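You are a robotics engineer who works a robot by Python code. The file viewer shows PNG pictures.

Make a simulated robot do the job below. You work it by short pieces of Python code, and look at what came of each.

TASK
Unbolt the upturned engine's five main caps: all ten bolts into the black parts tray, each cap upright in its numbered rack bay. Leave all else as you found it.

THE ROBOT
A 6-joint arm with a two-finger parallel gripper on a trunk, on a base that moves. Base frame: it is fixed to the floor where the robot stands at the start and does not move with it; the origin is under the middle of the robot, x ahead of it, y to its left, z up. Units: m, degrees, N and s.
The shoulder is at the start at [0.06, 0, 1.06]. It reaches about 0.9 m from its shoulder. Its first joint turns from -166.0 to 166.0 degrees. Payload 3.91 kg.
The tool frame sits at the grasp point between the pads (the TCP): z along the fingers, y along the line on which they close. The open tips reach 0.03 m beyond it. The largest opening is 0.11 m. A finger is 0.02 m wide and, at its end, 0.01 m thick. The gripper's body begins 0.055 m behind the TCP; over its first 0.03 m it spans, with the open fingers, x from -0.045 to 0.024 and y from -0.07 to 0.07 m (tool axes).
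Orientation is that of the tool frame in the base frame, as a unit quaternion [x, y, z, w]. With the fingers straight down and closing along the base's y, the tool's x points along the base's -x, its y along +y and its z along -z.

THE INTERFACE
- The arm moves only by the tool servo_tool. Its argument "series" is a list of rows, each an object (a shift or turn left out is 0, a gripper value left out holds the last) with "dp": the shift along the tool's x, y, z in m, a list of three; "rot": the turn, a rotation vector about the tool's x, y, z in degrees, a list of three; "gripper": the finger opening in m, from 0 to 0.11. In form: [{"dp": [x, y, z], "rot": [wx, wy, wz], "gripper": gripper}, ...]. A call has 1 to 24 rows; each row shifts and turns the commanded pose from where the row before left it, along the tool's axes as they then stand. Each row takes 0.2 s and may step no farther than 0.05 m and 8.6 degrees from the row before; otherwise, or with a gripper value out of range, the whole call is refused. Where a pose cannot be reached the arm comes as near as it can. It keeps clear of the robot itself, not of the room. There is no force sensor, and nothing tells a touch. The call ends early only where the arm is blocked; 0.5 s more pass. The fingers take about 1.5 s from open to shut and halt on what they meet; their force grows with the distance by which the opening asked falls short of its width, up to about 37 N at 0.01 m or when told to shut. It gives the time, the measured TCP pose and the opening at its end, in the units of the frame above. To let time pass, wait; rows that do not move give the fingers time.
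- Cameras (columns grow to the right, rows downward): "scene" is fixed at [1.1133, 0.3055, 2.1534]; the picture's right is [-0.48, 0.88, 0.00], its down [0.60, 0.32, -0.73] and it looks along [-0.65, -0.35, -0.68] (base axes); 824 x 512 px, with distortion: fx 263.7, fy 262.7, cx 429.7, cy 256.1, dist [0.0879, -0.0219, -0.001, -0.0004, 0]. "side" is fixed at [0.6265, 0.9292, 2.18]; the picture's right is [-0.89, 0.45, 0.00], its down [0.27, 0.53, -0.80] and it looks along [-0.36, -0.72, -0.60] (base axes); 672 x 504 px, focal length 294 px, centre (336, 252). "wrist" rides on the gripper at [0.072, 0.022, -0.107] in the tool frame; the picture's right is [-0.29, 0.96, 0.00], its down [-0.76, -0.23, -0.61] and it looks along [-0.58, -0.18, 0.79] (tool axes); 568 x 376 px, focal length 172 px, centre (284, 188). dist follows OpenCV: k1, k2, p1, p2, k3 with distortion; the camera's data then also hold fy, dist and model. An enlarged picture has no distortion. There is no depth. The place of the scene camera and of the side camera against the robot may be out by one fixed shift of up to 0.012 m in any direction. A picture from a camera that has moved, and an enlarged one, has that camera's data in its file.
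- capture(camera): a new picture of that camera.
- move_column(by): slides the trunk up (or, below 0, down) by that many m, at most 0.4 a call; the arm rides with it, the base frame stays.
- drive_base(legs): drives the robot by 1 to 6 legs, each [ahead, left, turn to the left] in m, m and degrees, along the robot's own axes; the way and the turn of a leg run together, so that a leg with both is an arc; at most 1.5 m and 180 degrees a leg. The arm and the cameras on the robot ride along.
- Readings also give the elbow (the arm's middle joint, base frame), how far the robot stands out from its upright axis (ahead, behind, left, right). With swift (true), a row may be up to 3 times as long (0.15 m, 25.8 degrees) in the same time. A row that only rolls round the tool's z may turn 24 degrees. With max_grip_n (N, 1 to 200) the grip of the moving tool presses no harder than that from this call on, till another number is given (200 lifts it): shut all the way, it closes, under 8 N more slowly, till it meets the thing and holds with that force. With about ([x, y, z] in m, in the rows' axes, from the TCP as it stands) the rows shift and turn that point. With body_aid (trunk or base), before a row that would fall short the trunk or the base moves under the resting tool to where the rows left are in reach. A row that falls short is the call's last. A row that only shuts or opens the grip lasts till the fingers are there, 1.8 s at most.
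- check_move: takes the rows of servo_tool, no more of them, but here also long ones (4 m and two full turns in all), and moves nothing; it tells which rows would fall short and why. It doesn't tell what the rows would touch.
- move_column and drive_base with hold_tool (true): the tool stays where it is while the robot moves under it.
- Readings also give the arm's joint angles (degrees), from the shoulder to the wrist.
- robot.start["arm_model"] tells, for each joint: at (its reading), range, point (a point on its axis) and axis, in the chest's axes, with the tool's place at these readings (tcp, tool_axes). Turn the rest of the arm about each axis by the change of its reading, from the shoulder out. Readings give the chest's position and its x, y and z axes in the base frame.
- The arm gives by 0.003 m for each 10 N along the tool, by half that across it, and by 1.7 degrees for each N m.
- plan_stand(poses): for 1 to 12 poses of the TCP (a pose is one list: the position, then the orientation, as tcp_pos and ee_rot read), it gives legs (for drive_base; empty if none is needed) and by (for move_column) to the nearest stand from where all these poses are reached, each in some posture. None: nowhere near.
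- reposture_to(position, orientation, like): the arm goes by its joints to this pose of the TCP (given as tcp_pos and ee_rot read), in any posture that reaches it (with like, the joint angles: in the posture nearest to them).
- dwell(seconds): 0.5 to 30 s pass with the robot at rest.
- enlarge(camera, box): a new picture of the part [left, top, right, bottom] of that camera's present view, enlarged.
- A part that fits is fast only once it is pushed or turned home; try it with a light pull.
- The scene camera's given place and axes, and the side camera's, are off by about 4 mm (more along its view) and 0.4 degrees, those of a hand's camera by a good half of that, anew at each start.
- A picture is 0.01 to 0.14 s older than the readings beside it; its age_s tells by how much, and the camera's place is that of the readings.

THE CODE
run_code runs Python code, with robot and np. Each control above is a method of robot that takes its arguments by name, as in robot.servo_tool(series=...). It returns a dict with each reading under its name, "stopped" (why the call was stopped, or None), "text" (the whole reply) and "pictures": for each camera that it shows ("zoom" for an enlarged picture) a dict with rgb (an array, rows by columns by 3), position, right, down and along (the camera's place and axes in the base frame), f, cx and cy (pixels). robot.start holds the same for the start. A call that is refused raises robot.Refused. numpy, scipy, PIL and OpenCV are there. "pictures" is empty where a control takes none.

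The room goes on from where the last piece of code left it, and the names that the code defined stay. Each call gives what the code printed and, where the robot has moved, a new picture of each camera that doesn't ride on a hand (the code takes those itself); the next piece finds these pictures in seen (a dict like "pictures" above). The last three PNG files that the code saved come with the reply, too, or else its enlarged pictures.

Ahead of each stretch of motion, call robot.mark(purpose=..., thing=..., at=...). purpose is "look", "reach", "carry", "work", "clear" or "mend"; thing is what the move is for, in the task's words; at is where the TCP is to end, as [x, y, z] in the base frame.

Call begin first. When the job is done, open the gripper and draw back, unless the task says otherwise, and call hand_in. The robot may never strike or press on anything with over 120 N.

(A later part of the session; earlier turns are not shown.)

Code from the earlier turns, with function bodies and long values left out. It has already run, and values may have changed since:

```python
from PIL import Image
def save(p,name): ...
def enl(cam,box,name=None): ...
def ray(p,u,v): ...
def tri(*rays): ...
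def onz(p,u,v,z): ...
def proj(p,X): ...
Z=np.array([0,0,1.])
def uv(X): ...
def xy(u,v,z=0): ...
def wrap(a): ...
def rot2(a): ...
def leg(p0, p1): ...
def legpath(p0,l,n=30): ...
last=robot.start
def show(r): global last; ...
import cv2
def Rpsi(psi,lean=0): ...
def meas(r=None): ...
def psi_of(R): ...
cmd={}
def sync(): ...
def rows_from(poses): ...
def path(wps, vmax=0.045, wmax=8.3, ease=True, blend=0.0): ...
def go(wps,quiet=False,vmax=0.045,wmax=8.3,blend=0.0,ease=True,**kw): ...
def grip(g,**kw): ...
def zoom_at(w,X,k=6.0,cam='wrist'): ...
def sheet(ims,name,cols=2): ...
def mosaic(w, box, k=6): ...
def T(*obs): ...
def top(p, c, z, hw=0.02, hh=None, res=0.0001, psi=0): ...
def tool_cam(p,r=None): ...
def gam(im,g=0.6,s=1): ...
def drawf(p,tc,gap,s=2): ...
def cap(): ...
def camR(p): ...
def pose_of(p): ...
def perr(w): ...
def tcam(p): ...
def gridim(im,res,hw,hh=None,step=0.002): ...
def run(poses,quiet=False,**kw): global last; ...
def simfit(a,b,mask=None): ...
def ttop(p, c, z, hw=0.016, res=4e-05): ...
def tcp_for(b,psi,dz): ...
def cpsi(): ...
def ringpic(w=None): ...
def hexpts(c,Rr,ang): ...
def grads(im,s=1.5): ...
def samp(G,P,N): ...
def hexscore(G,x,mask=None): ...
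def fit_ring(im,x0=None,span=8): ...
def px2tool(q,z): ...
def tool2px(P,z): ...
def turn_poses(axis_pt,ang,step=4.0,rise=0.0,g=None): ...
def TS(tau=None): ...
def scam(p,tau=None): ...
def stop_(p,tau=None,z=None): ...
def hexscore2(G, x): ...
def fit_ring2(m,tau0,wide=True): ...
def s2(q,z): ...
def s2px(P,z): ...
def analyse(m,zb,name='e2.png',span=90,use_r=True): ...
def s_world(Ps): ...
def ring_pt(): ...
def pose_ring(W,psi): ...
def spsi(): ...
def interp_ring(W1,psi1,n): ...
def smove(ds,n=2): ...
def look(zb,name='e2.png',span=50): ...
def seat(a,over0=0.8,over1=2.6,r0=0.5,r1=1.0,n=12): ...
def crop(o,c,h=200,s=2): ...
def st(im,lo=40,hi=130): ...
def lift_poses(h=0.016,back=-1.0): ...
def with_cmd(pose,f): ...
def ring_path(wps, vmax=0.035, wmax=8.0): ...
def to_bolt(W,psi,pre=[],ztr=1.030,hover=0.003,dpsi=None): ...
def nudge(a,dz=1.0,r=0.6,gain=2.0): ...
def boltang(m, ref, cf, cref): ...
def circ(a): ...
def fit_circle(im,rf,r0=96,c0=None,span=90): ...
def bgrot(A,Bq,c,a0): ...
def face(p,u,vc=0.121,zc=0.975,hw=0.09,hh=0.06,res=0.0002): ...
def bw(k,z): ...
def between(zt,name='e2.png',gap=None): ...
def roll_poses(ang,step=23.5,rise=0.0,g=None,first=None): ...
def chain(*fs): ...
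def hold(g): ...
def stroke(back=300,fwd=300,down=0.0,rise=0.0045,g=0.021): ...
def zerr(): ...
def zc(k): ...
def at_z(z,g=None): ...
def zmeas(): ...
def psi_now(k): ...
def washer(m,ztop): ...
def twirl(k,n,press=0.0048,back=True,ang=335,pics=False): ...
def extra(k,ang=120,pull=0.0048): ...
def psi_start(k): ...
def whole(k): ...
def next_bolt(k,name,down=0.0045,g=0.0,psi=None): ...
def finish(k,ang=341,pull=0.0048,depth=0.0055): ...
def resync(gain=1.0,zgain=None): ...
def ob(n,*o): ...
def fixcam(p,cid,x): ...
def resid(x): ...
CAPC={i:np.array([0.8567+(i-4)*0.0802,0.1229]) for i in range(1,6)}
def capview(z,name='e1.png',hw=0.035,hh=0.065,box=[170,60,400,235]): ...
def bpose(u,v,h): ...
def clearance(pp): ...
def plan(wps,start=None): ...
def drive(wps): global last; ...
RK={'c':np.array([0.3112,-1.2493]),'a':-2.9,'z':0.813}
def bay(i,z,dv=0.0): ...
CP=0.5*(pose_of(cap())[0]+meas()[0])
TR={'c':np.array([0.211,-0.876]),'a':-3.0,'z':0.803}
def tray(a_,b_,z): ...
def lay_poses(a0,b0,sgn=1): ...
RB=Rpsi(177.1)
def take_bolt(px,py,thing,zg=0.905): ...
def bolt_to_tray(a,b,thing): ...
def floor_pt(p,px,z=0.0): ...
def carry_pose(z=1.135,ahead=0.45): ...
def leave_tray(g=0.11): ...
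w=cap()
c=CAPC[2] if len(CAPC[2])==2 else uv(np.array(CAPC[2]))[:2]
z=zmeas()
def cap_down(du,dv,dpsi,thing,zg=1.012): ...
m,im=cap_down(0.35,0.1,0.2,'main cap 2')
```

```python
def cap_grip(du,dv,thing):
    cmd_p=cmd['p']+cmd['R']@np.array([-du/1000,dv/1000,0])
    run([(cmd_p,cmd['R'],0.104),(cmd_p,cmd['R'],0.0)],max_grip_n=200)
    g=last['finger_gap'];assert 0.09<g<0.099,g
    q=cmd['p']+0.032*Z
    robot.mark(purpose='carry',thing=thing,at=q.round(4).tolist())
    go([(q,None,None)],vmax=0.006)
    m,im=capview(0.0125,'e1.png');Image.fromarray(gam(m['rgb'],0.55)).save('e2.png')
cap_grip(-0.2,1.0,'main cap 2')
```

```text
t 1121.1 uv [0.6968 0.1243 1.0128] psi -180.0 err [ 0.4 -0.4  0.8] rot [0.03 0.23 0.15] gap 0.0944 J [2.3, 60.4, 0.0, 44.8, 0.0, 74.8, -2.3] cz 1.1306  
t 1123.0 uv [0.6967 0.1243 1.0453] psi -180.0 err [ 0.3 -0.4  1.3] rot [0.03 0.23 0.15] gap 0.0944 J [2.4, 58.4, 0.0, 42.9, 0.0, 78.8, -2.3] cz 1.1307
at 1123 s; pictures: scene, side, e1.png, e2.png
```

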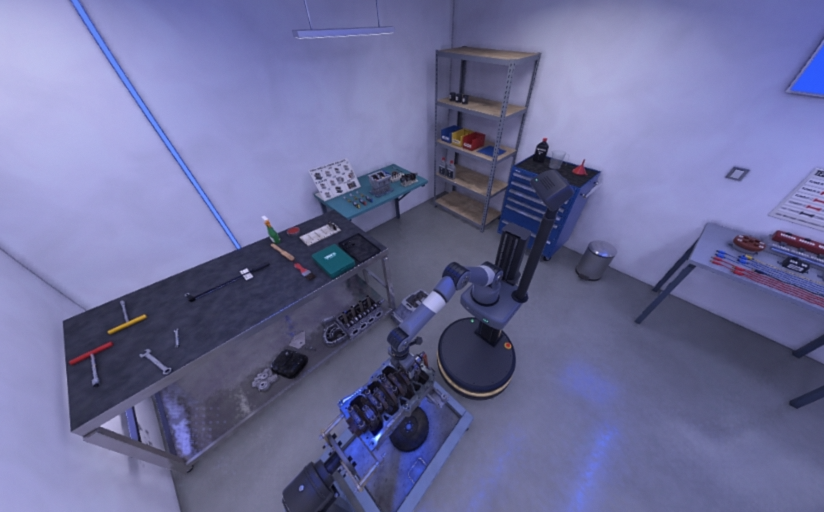

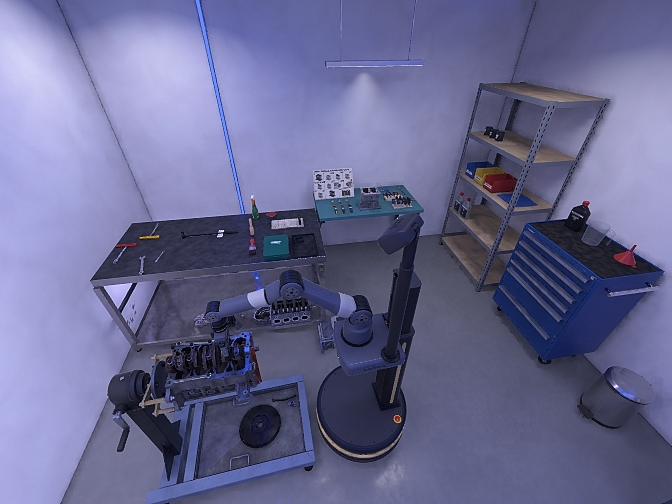

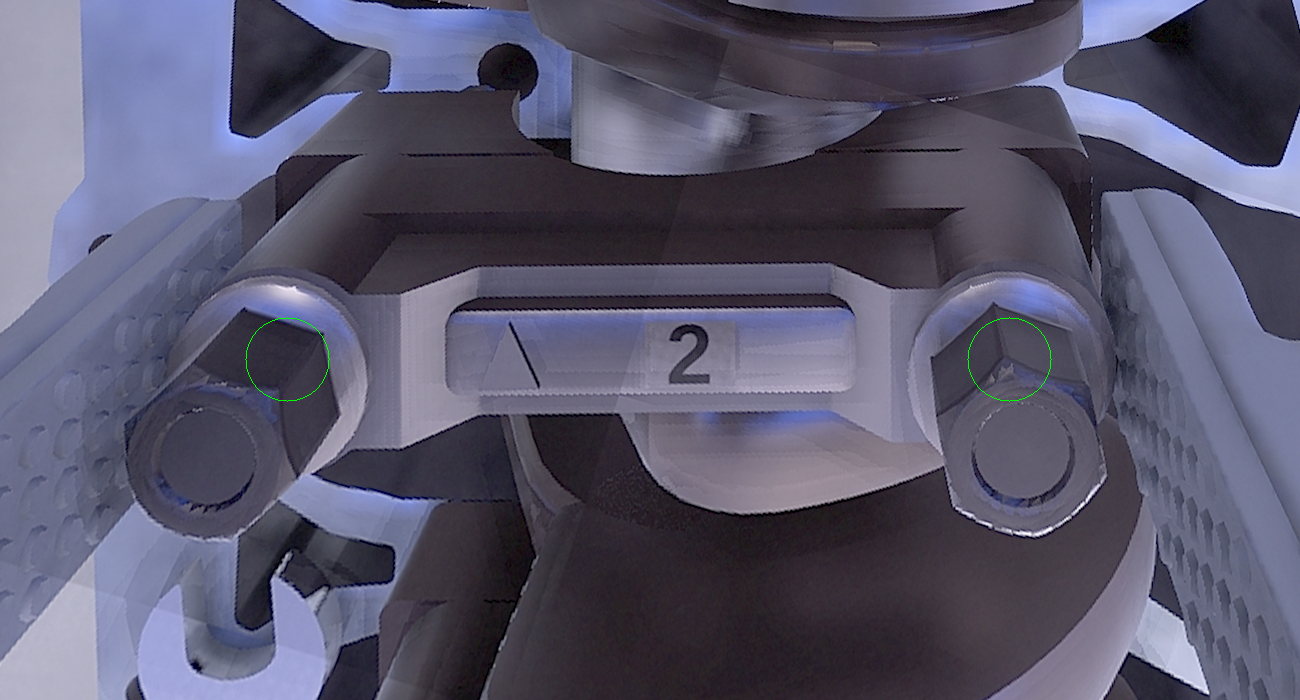

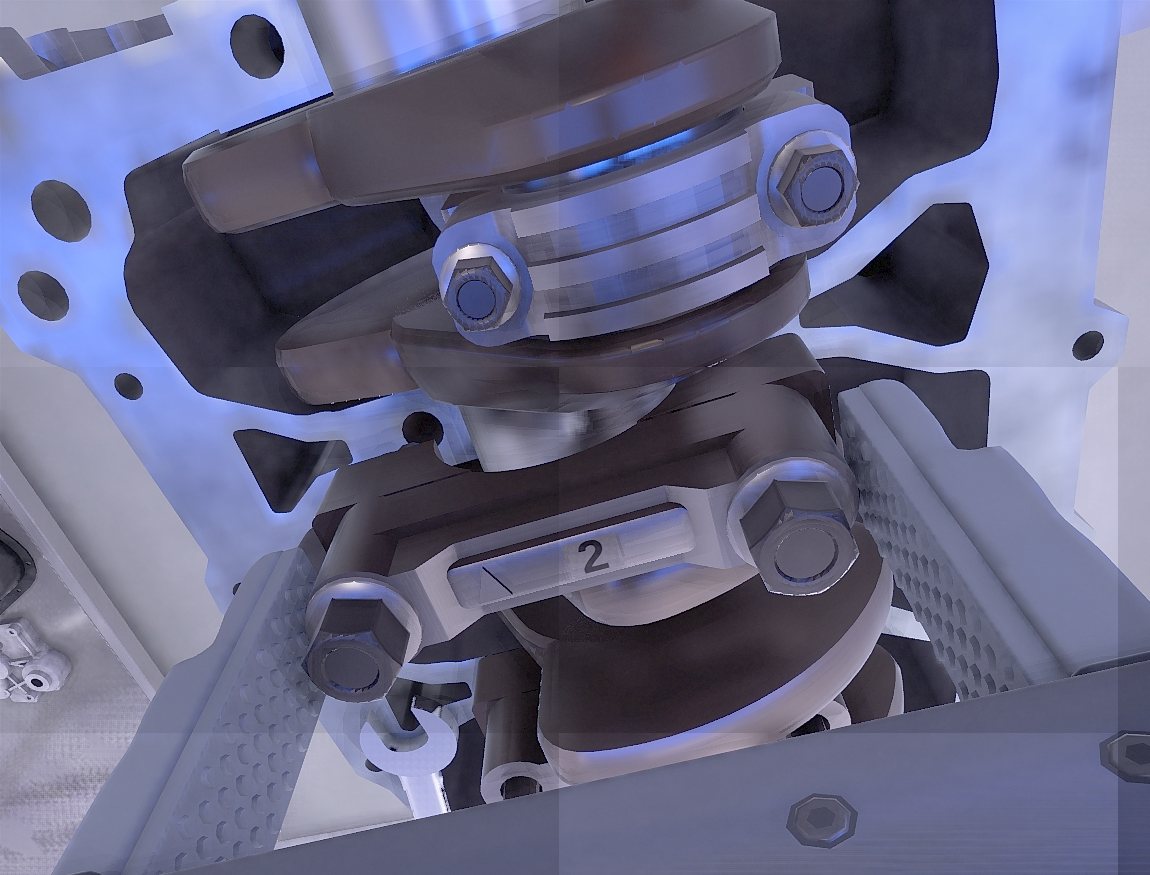

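```python
p,R=carry_pose(1.145,0.55)
robot.mark(purpose='carry',thing='main cap 2 to rack bay 2',at=bay(2,0.8725).round(4).tolist())
p1=cmd['p'].copy();p1[2]=1.125
go([(p1,None,None),(p,None,None)],vmax=0.022,blend=0.5)
capview(0.0115,'e1.png')
assert last['finger_gap']>0.09
drive([(-0.80,-0.44,-5),(-0.31,-1.12,-10)])
m,im=capview(0.0115,'e2.png')
w=cap();Image.fromarray(cv2.resize(gam(w['rgb'],0.6),None,fx=2,fy=2,interpolation=cv2.INTER_CUBIC)).save('e3.png')
```

```text
t 1125.7 uv [0.5677 0.1533 1.1444] psi -180.0 err [-0.7  4.  -0.6] rot [0.14 0.21 0.15] gap 0.0944 J [-0.4, 32.1, 0.0, 70.9, 0.0, 77.1, 0.4] cz 1.1306  
[[-0.792, -0.625, -5.0], [0.575, -0.61, -5.0]] {'stand': np.float64(0.044), 'casting': np.float64(0.032), 'bench': np.float64(0.065)}
t 1154.2 base uv [-0.3143 -1.1037] head -9.3 tcp [ 0.2279 -1.1897  1.1438] gap 0.0944
at 1154 s; pictures: scene, side, e1.png, e2.png, e3.png
```

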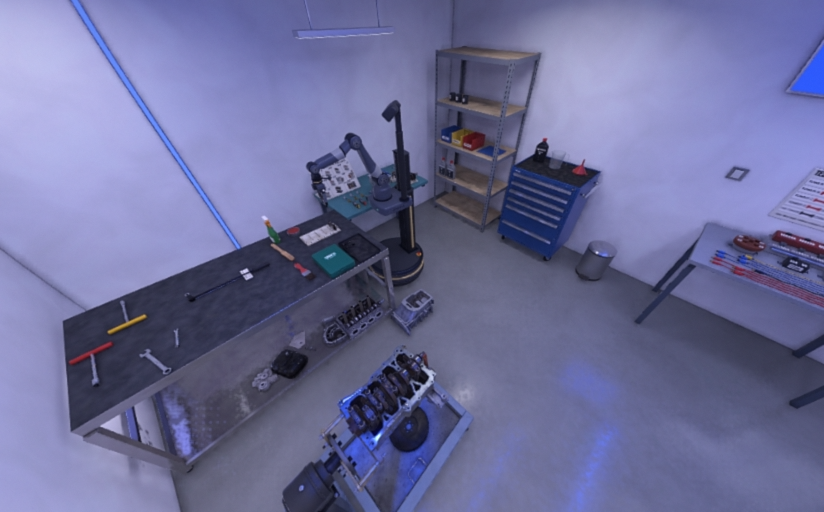

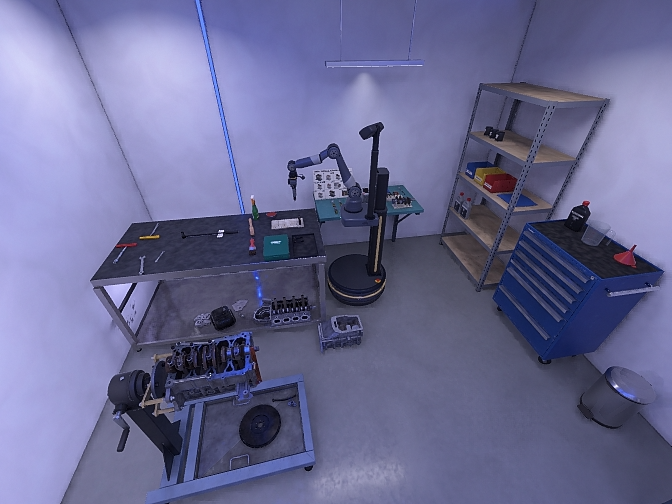

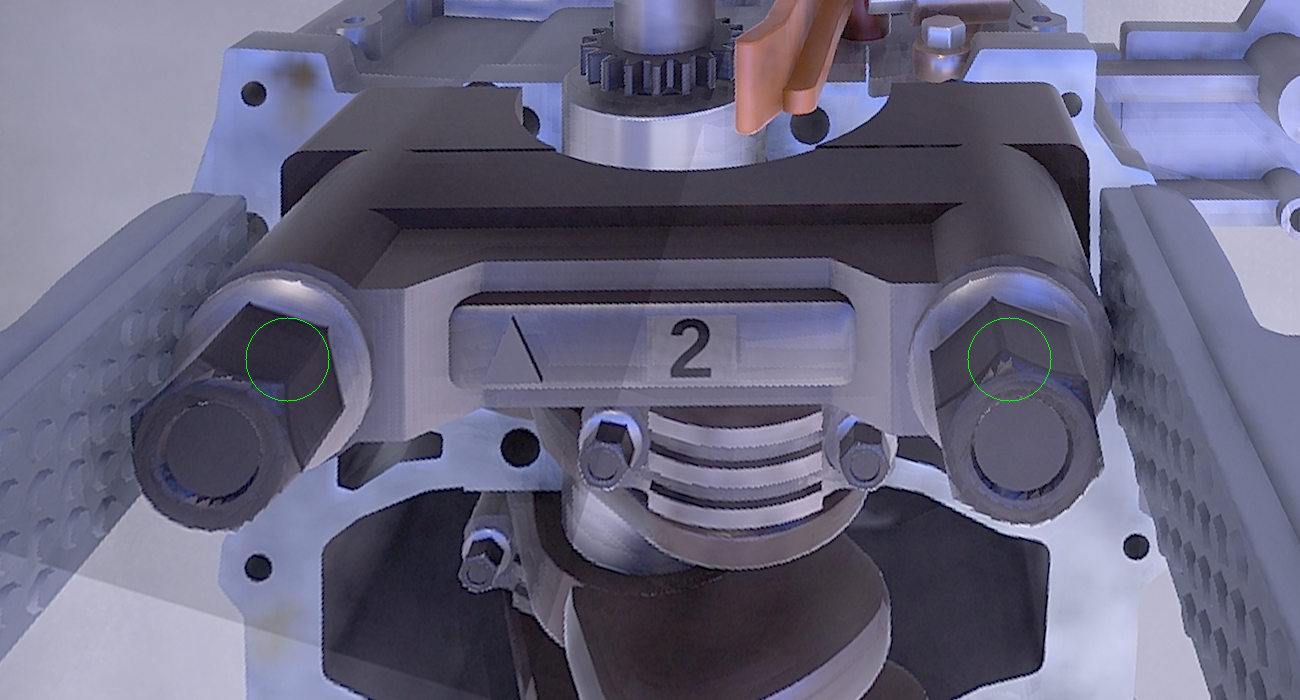

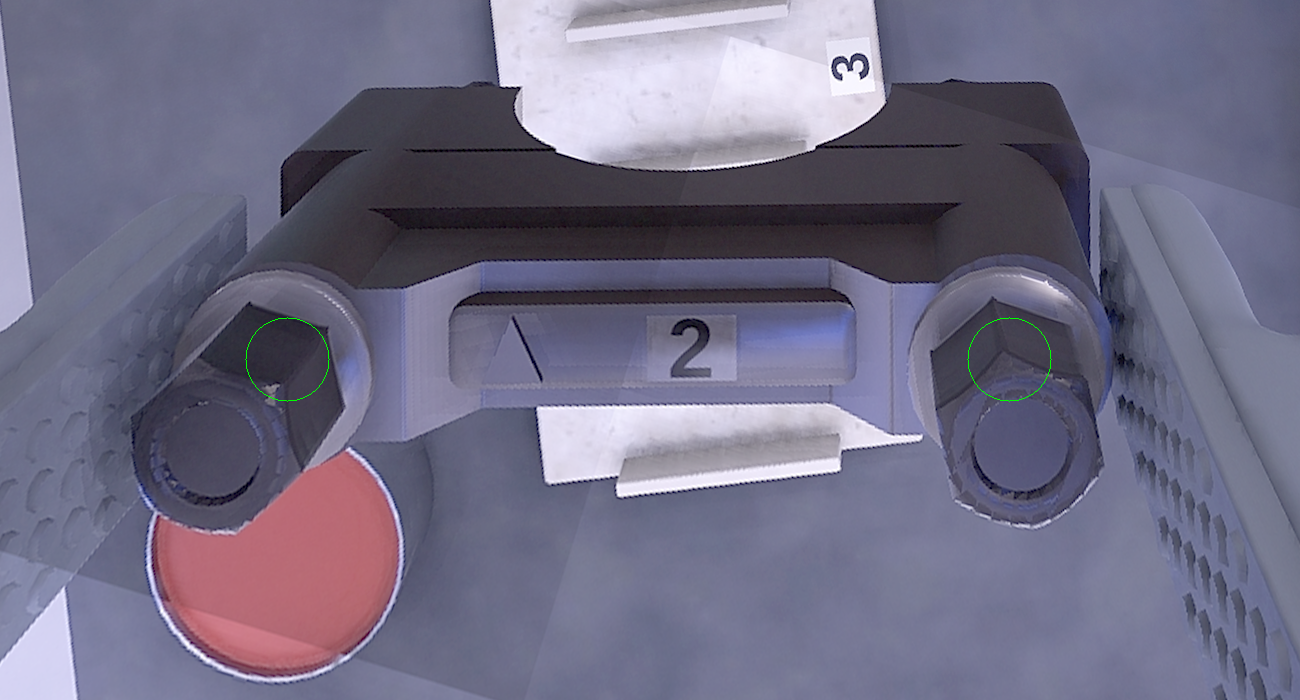

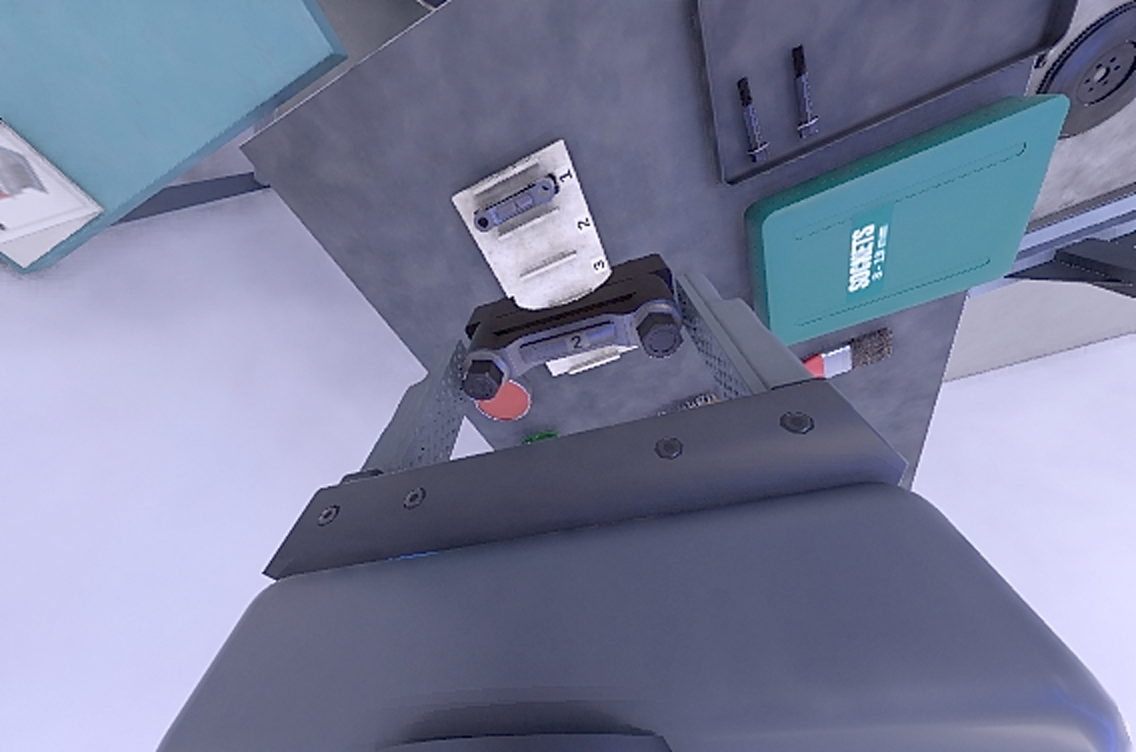

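```python
def rackview(i,name='e1.png',z=0.812):
    w=cap();m=mosaic(w,[170,20,400,235],4);c=uv(bay(i,z))[:2]
    im=gam(top(m,c,z,0.09,0.09,0.0002,psi=RK['a']-90+180),0.7).copy()
    n=im.shape[0]
    # columns along +v', rows along +u'
    for k in(-1.5,-0.5,0.5,1.5): cv2.line(im,(0,int(n/2+k*270)),(n,int(n/2+k*270)),(0,255,0),1)
    cv2.line(im,(n//2,0),(n//2,n),(255,255,0),1)
    Image.fromarray(im).save(name);return m,im
def cap_over_bay(i):
    go([(bay(i,0.985),Rpsi(177.1),None),(bay(i,0.918),None,None)],blend=0.7,vmax=0.035)
    m,im=rackview(i);Image.fromarray(gam(m['rgb'],0.7)).save('e2.png')
cap_over_bay(2)
```

```text
t 1156.2 uv [ 0.2548 -1.2468  0.9169] psi 177.2 err [-2.4 -0.3 -1.1] rot [ 0.15  0.21 -0.06] gap 0.0944 J [5.1, 56.1, 0.0, 73.0, -0.1, 51.0, -11.4] cz 1.1296
at 1156 s; pictures: scene, side, e1.png, e2.png
```

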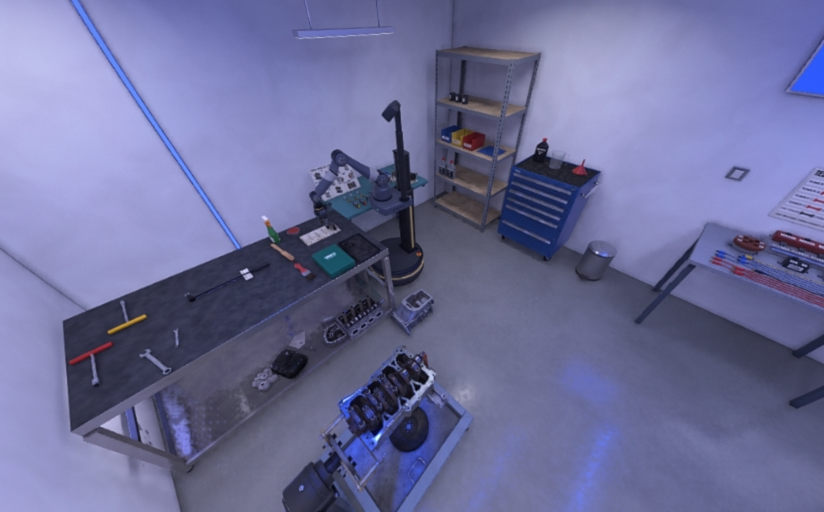

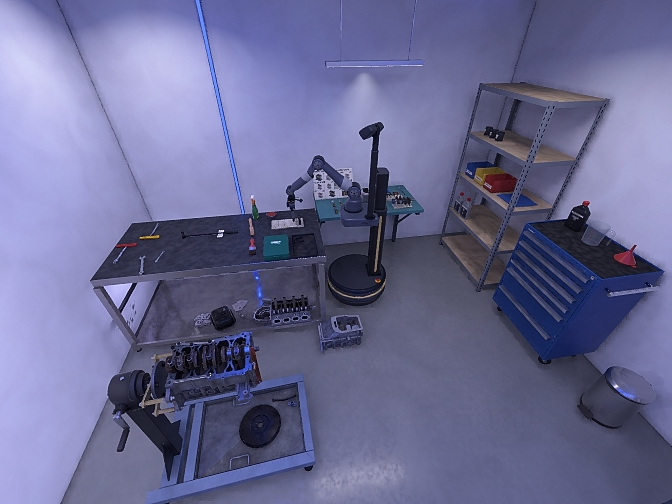

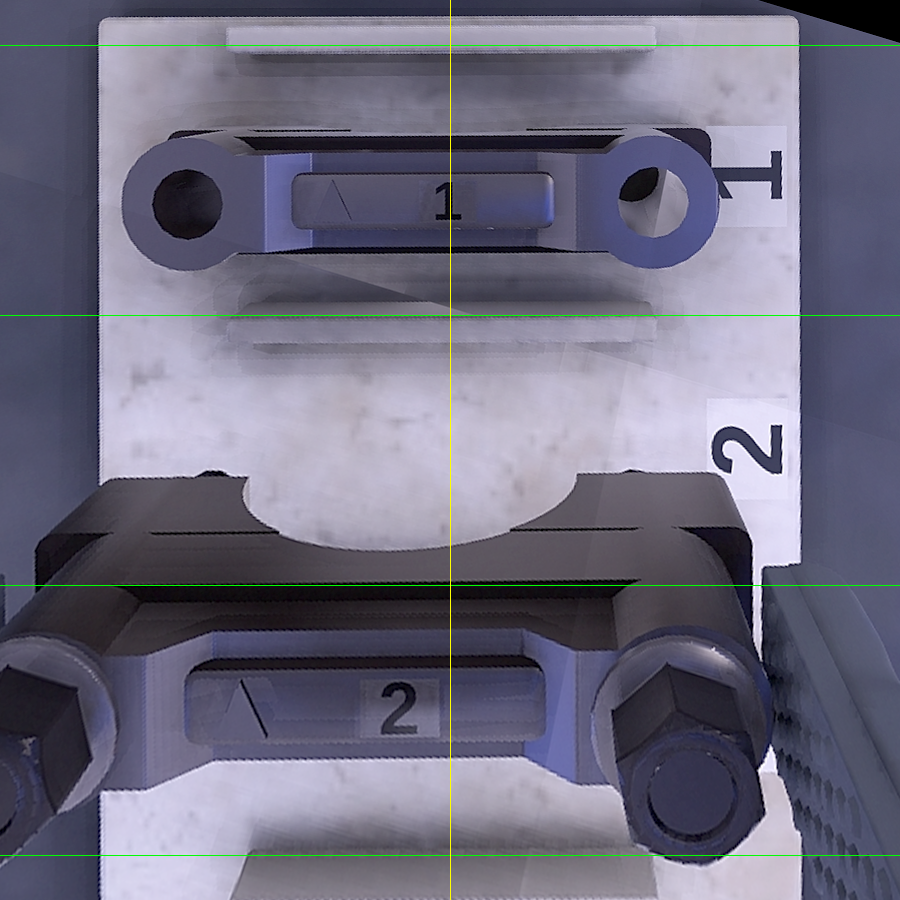

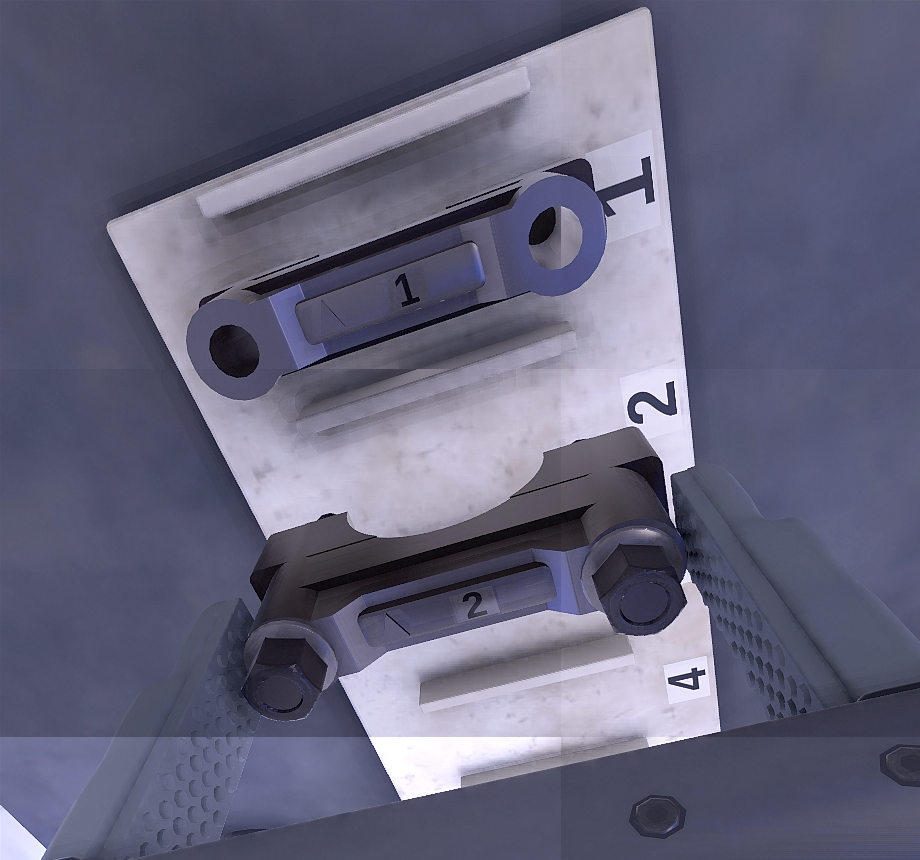

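```python
def cap_set(i,zc=0.8703):
    resync(1.0)
    go([(bay(i,0.900),None,None),(bay(i,zc),None,None)],vmax=0.007)
    print('z',zmeas())
    m,im=capview(0.0115,'e1.png');Image.fromarray(gam(m['rgb'],0.6)).save('e2.png')
cap_set(2)
enl('scene',[305,205,385,270],'e3.png')
```

```text
t 1158.0 uv [ 0.2583 -1.2461  0.8716] psi 177.2 err [1.  0.5 1.3] rot [ 0.03  0.23 -0.06] gap 0.0944 J [5.1, 61.6, 0.0, 71.6, 0.0, 46.9, -11.4] cz 1.1296  
z 0.8709854272243979
at 1158 s; pictures: scene, side, e1.png, e2.png, e3.png
```

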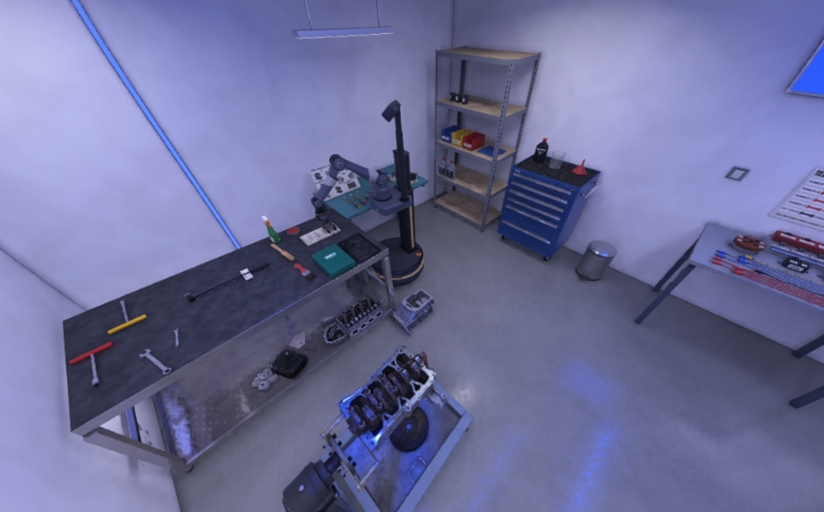

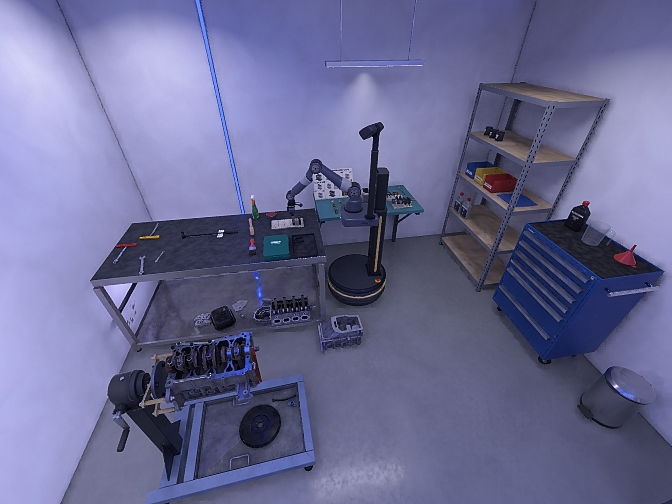

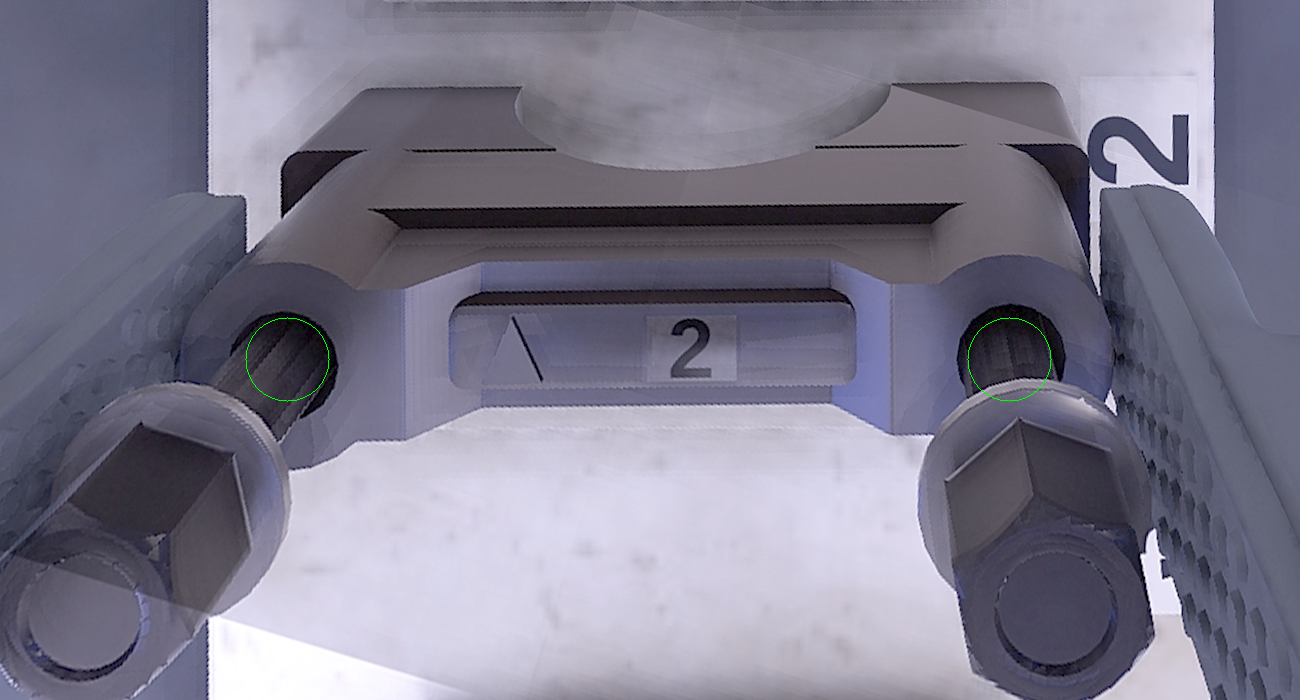

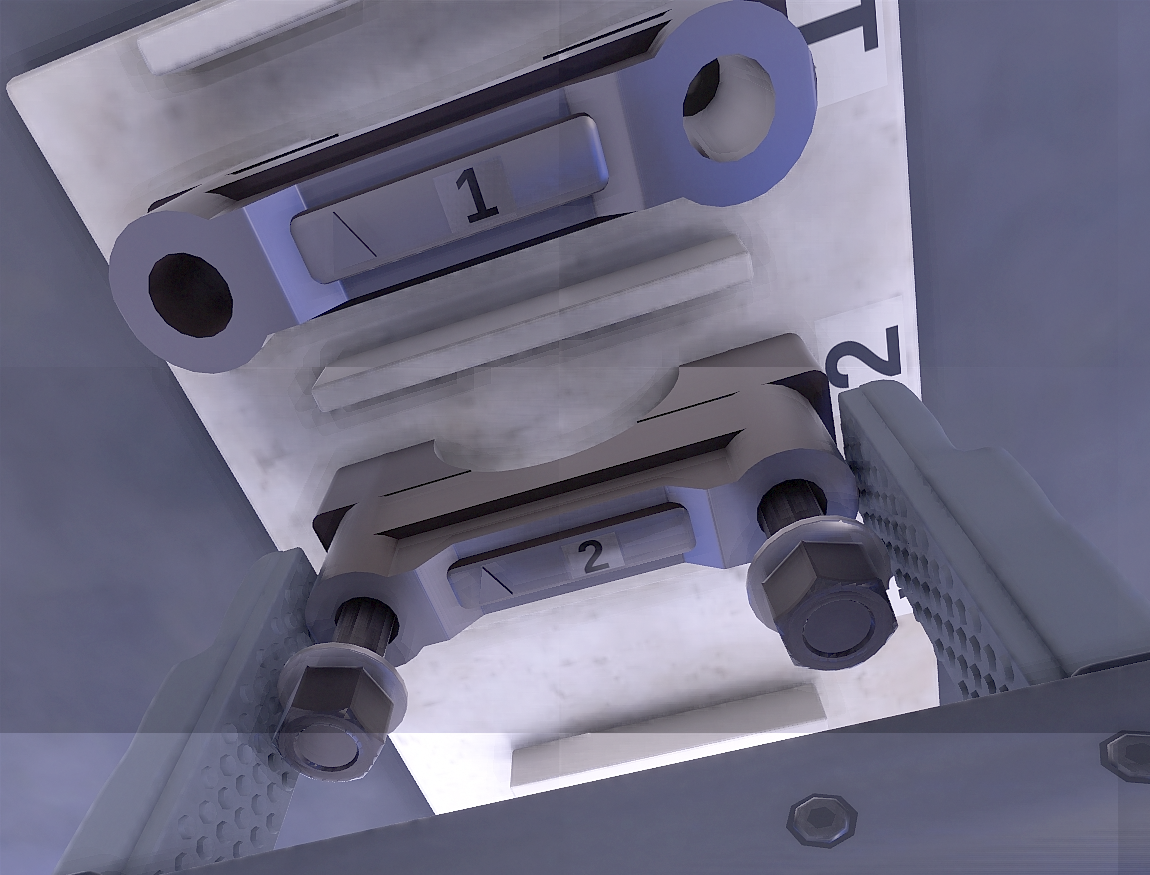

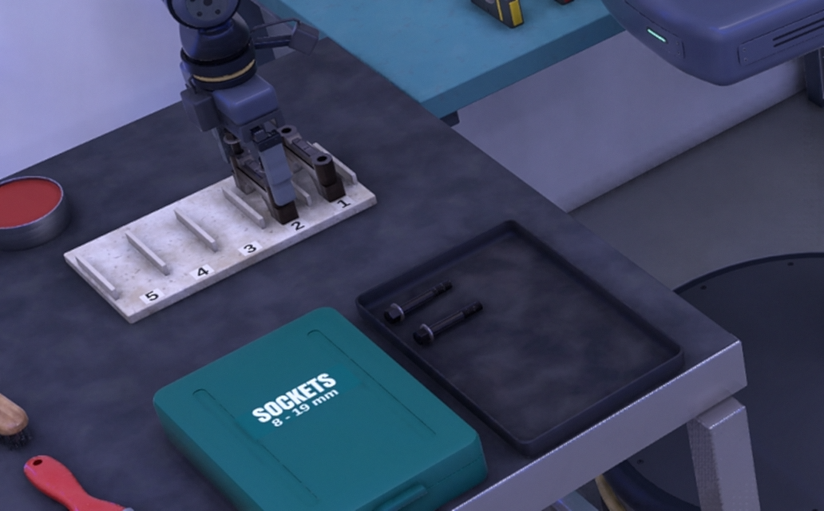

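```python
CPS={1:CP.copy()}
def cap_release(i):
    global CP
    CP=0.5*(meas()[0]+pose_of(cap())[0]);CPS[i]=CP.copy();print(uv(CP))
    robot.mark(purpose='clear',thing='main cap %d'%i,at=(cmd['p']+0.06*Z).round(4).tolist())
    run(hold(0.11),quiet=True)
    p1=cmd['p'].copy();p1[2]=0.934
    go([(p1,None,None)],vmax=0.025,quiet=True)
    tb=cmd['p']+0.0362*RB[:,1];tb[2]=0.932
    robot.mark(purpose='reach',thing='first bolt of cap %d'%i,at=tb.round(4).tolist())
    go([(tb,None,0.034)],vmax=0.012)
    between(zmeas()-0.890,'e1.png')
cap_release(2)
enl('scene',[305,205,385,270],'e3.png')
```

```text
[ 0.2587 -1.2469  0.871 ]
t 1160.9 uv [ 0.26   -1.2103  0.9345] psi 177.2 err [0.9 0.1 2.5] rot [-0.05  0.47 -0.06] gap 0.0344 J [1.3, 54.2, 0.0, 73.2, -0.1, 53.0, -7.5] cz 1.1296
at 1161 s; pictures: scene, side, e1.png, e3.png
```

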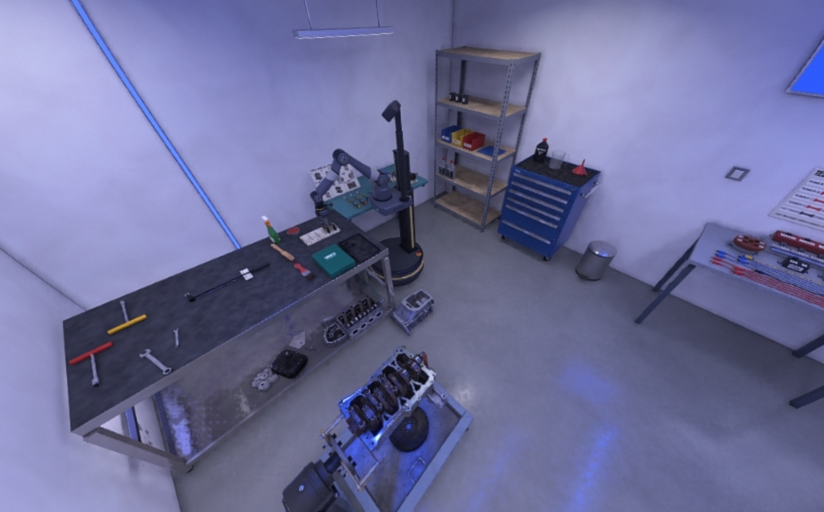

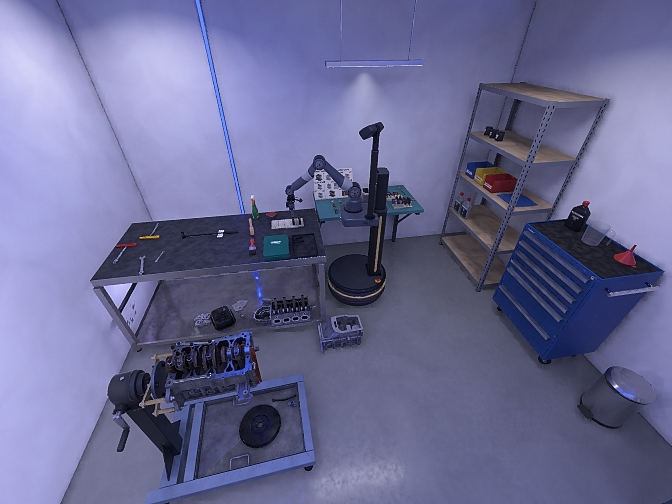

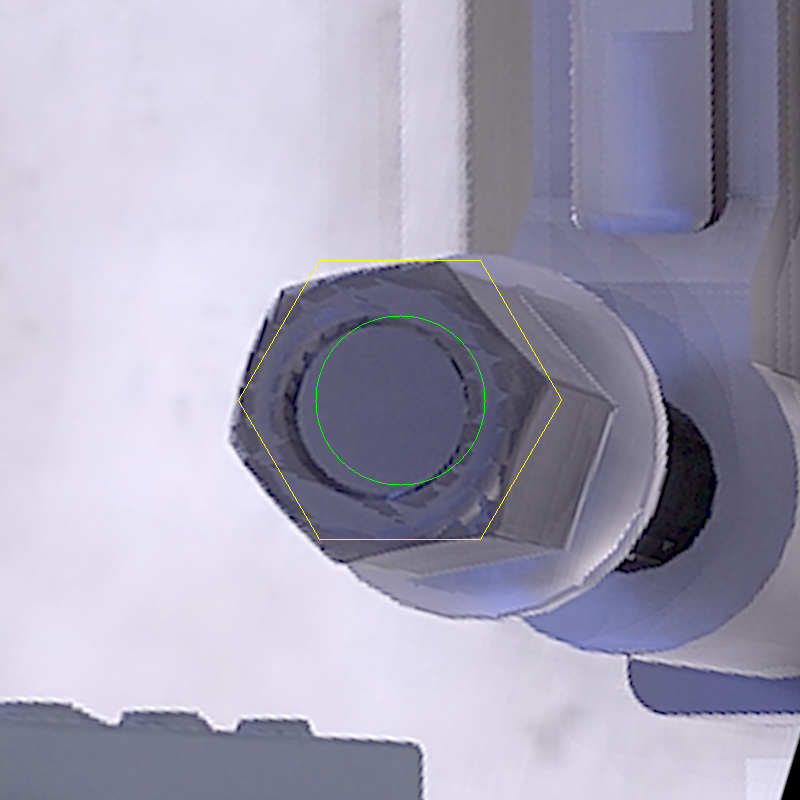

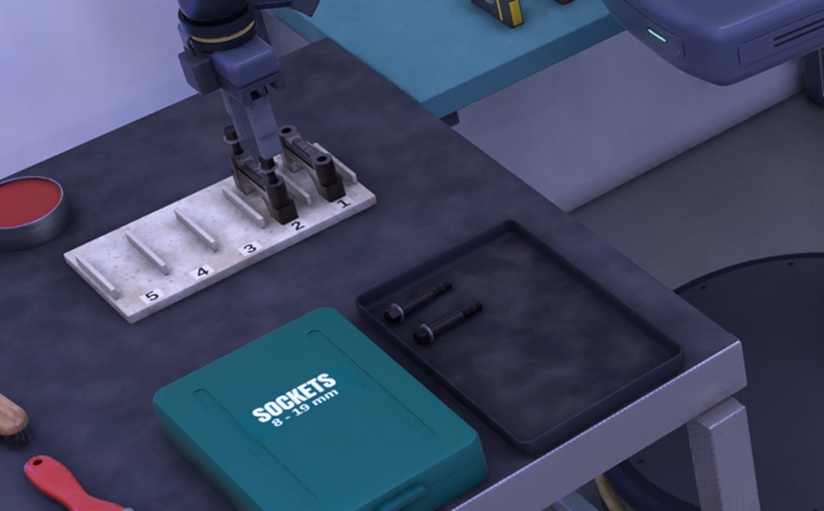

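```python
def hang_check():
    w=cap();m=mosaic(w,[200,90,370,240],5);Image.fromarray(gam(m['rgb'],0.5)).save('e2.png')
    enl('scene',[305,205,385,270],'e3.png')
take_bolt(380,408,'first bolt of cap 2');hang_check()
```

```text
t 1163.6 uv [ 0.2603 -1.2078  0.9033] psi 177.0 err [ 0.2  2.7 -1.7] rot [0.16 0.32 0.05] gap 0.0184 J [0.9, 57.3, 0.0, 73.5, -0.3, 49.4, -7.0] cz 1.1296  
t 1165.6 uv [ 0.2608 -1.2098  0.9686] psi 177.0 err [0.7 0.6 0.6] rot [0.16 0.32 0.05] gap 0.0184 J [1.1, 50.4, 0.0, 73.0, -0.2, 56.8, -7.2] cz 1.1296
at 1166 s; pictures: scene, side, e2.png, e3.png
```

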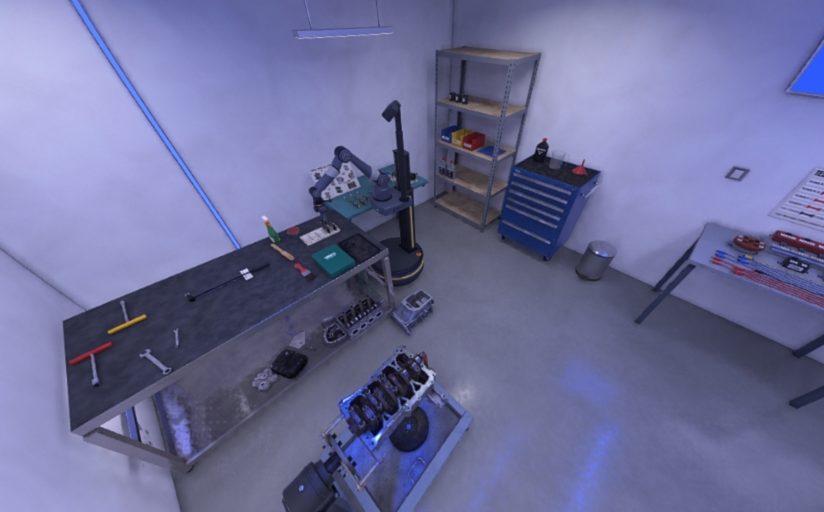

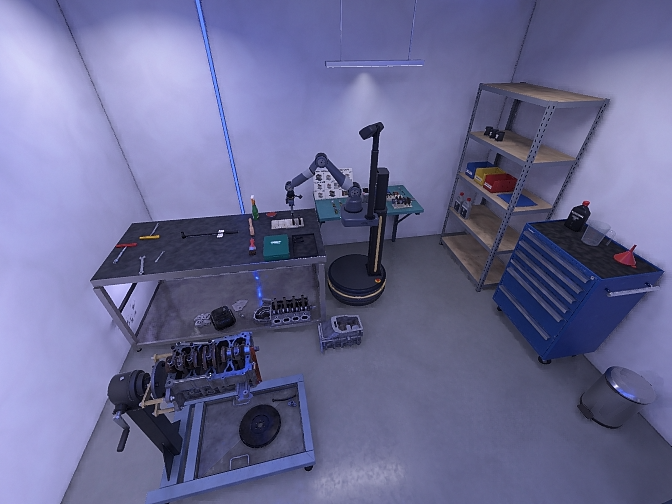

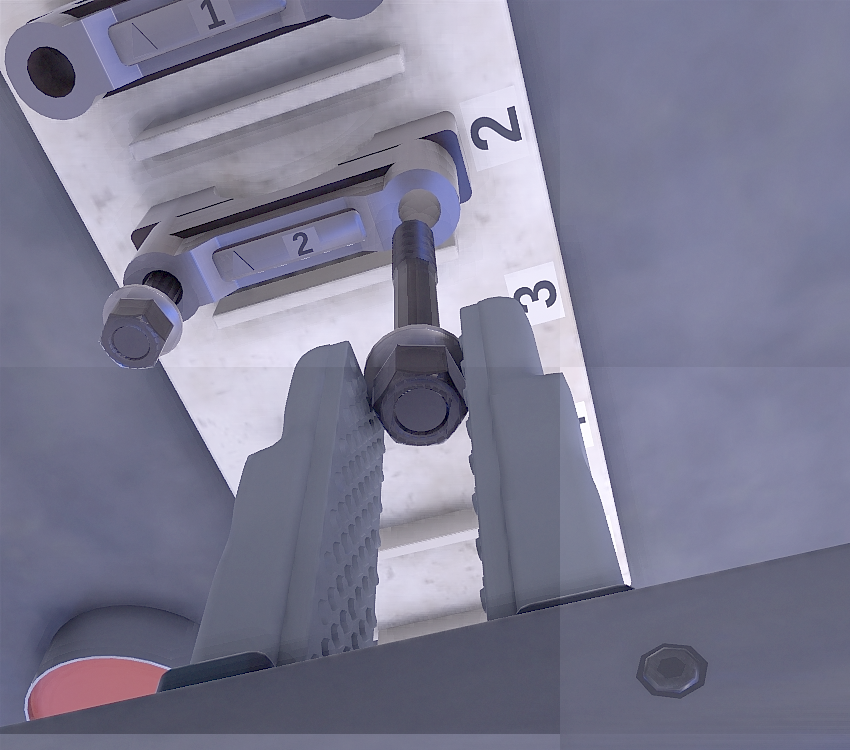

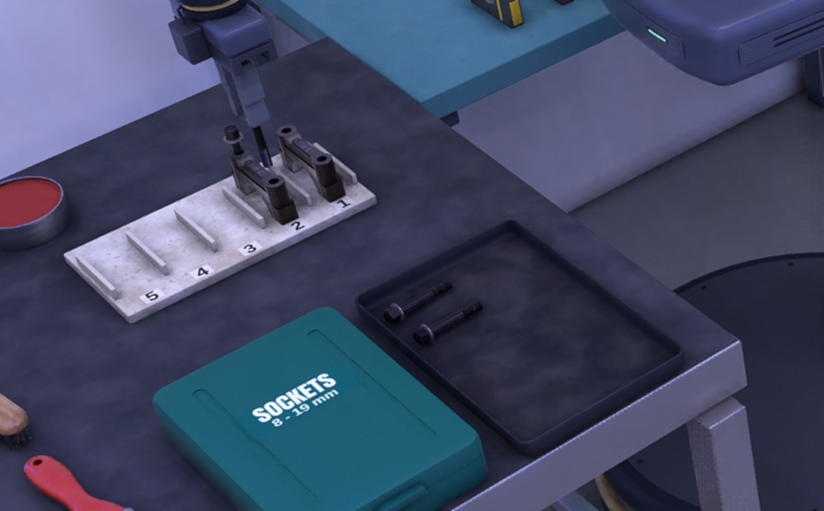

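```python
ZG=0.9035
def lay_poses(a0,b0,sgn=1):
    ps=[];zt=TR['z']+ZG-0.880
    ps.append((tray(a0,b0,zt+0.0665+0.002),cmd['R'],None))
    for th in [3,10,20,32,45,58,70,80,85]:
        t=np.radians(th);x=0.0045-0.0045*np.cos(t)+0.0665*np.sin(t);z=0.0045*np.sin(t)+0.0665*np.cos(t)
        ps.append((tray(a0+sgn*x,b0,zt+z-(0.0015 if th<75 else 0.0003)),cmd['R'],None))
    return ps
def take_bolt(px,py,thing,zg=0.905):
    global ZG
    resync(1.0)
    d=cmd['R']@np.array([(px-380)/20000,(py-396)/20000,0]);p=cmd['p']+d;p[2]=zg
    robot.mark(purpose='reach',thing=thing,at=p.round(4).tolist())
    pm=p.copy();pm[2]=cmd['p'][2]-0.008
    go([(pm,None,0.03),(p,None,None)],vmax=0.012,quiet=True)
    run(hold(0.0),max_grip_n=12)
    g=last['finger_gap'];ZG=zmeas()
    assert 0.012<g<0.021,g
    q=p.copy();q[2]=0.968
    robot.mark(purpose='carry',thing=thing,at=q.round(4).tolist())
    go([(q,None,None)],vmax=0.010)
bolt_to_tray(-0.003,-0.01,'first bolt of cap 2')
```

```text
t 1168.8 uv [ 0.2069 -0.8862  0.9078] psi 177.0 err [-0.6 -0.4 -0.2] rot [ 0.16  0.32 -0.05] gap 0.0184 J [-35.5, 55.9, 0.0, 75.6, 0.0, 48.8, 29.2] cz 1.1302  
[-0.5 -0.8 -0.3]
t 1171.2 uv [ 0.2791 -0.8888  0.8388] psi 177.0 err [1.4 0.7 2.3] rot [-0.08  0.24 -0.05] gap 0.0182 J [-32.1, 71.2, 0.0, 57.0, 0.2, 51.9, 25.7] cz 1.1303
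at 1171 s; pictures: scene, side, e2.png
```

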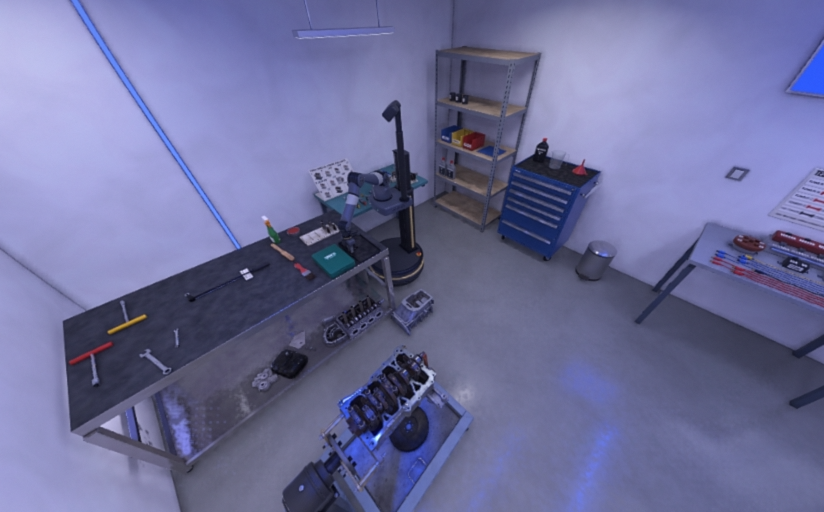

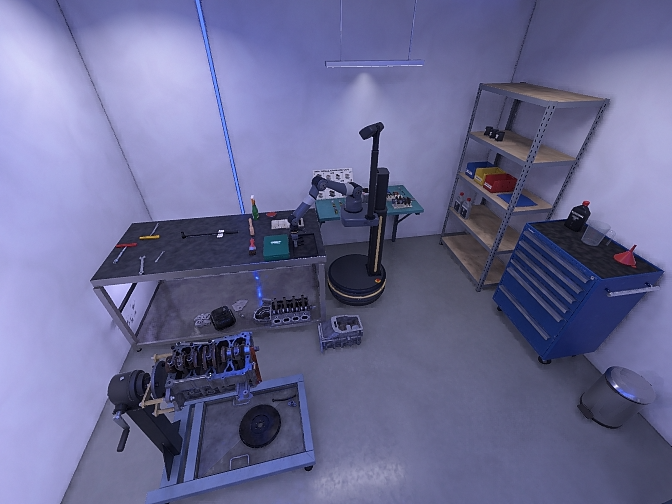

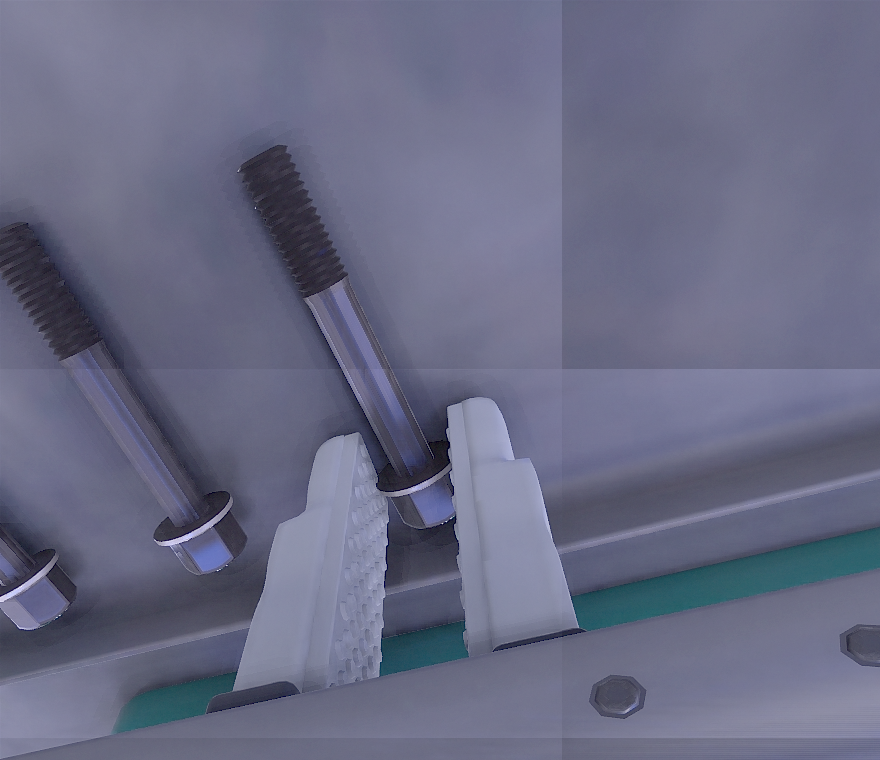

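```python
def to_far_bolt(i):
    robot.mark(purpose='clear',thing='bolt in the parts tray',at=(cmd['p']+0.06*Z).round(4).tolist())
    run(hold(0.028),quiet=True)
    tb=CPS[i]-0.0362*RB[:,1];tb[2]=0.932
    p1=cmd['p']+0.085*Z;p2=tb.copy();p2[2]=0.958
    robot.mark(purpose='reach',thing='second bolt of cap %d'%i,at=tb.round(4).tolist())
    go([(p1,None,None),(p2,RB,0.034),(tb,None,None)],blend=0.7)
    between(zmeas()-0.890,'e1.png')
    enl('scene',[305,205,385,270],'e3.png')
to_far_bolt(2)
```

```text
t 1175.4 uv [ 0.2574 -1.2818  0.931 ] psi 177.0 err [ 0.5  1.2 -1. ] rot [-0.08  0.24  0.05] gap 0.0337 J [8.7, 55.9, 0.0, 69.9, 0.0, 54.3, -15.0] cz 1.1293
at 1175 s; pictures: scene, side, e1.png, e3.png
```

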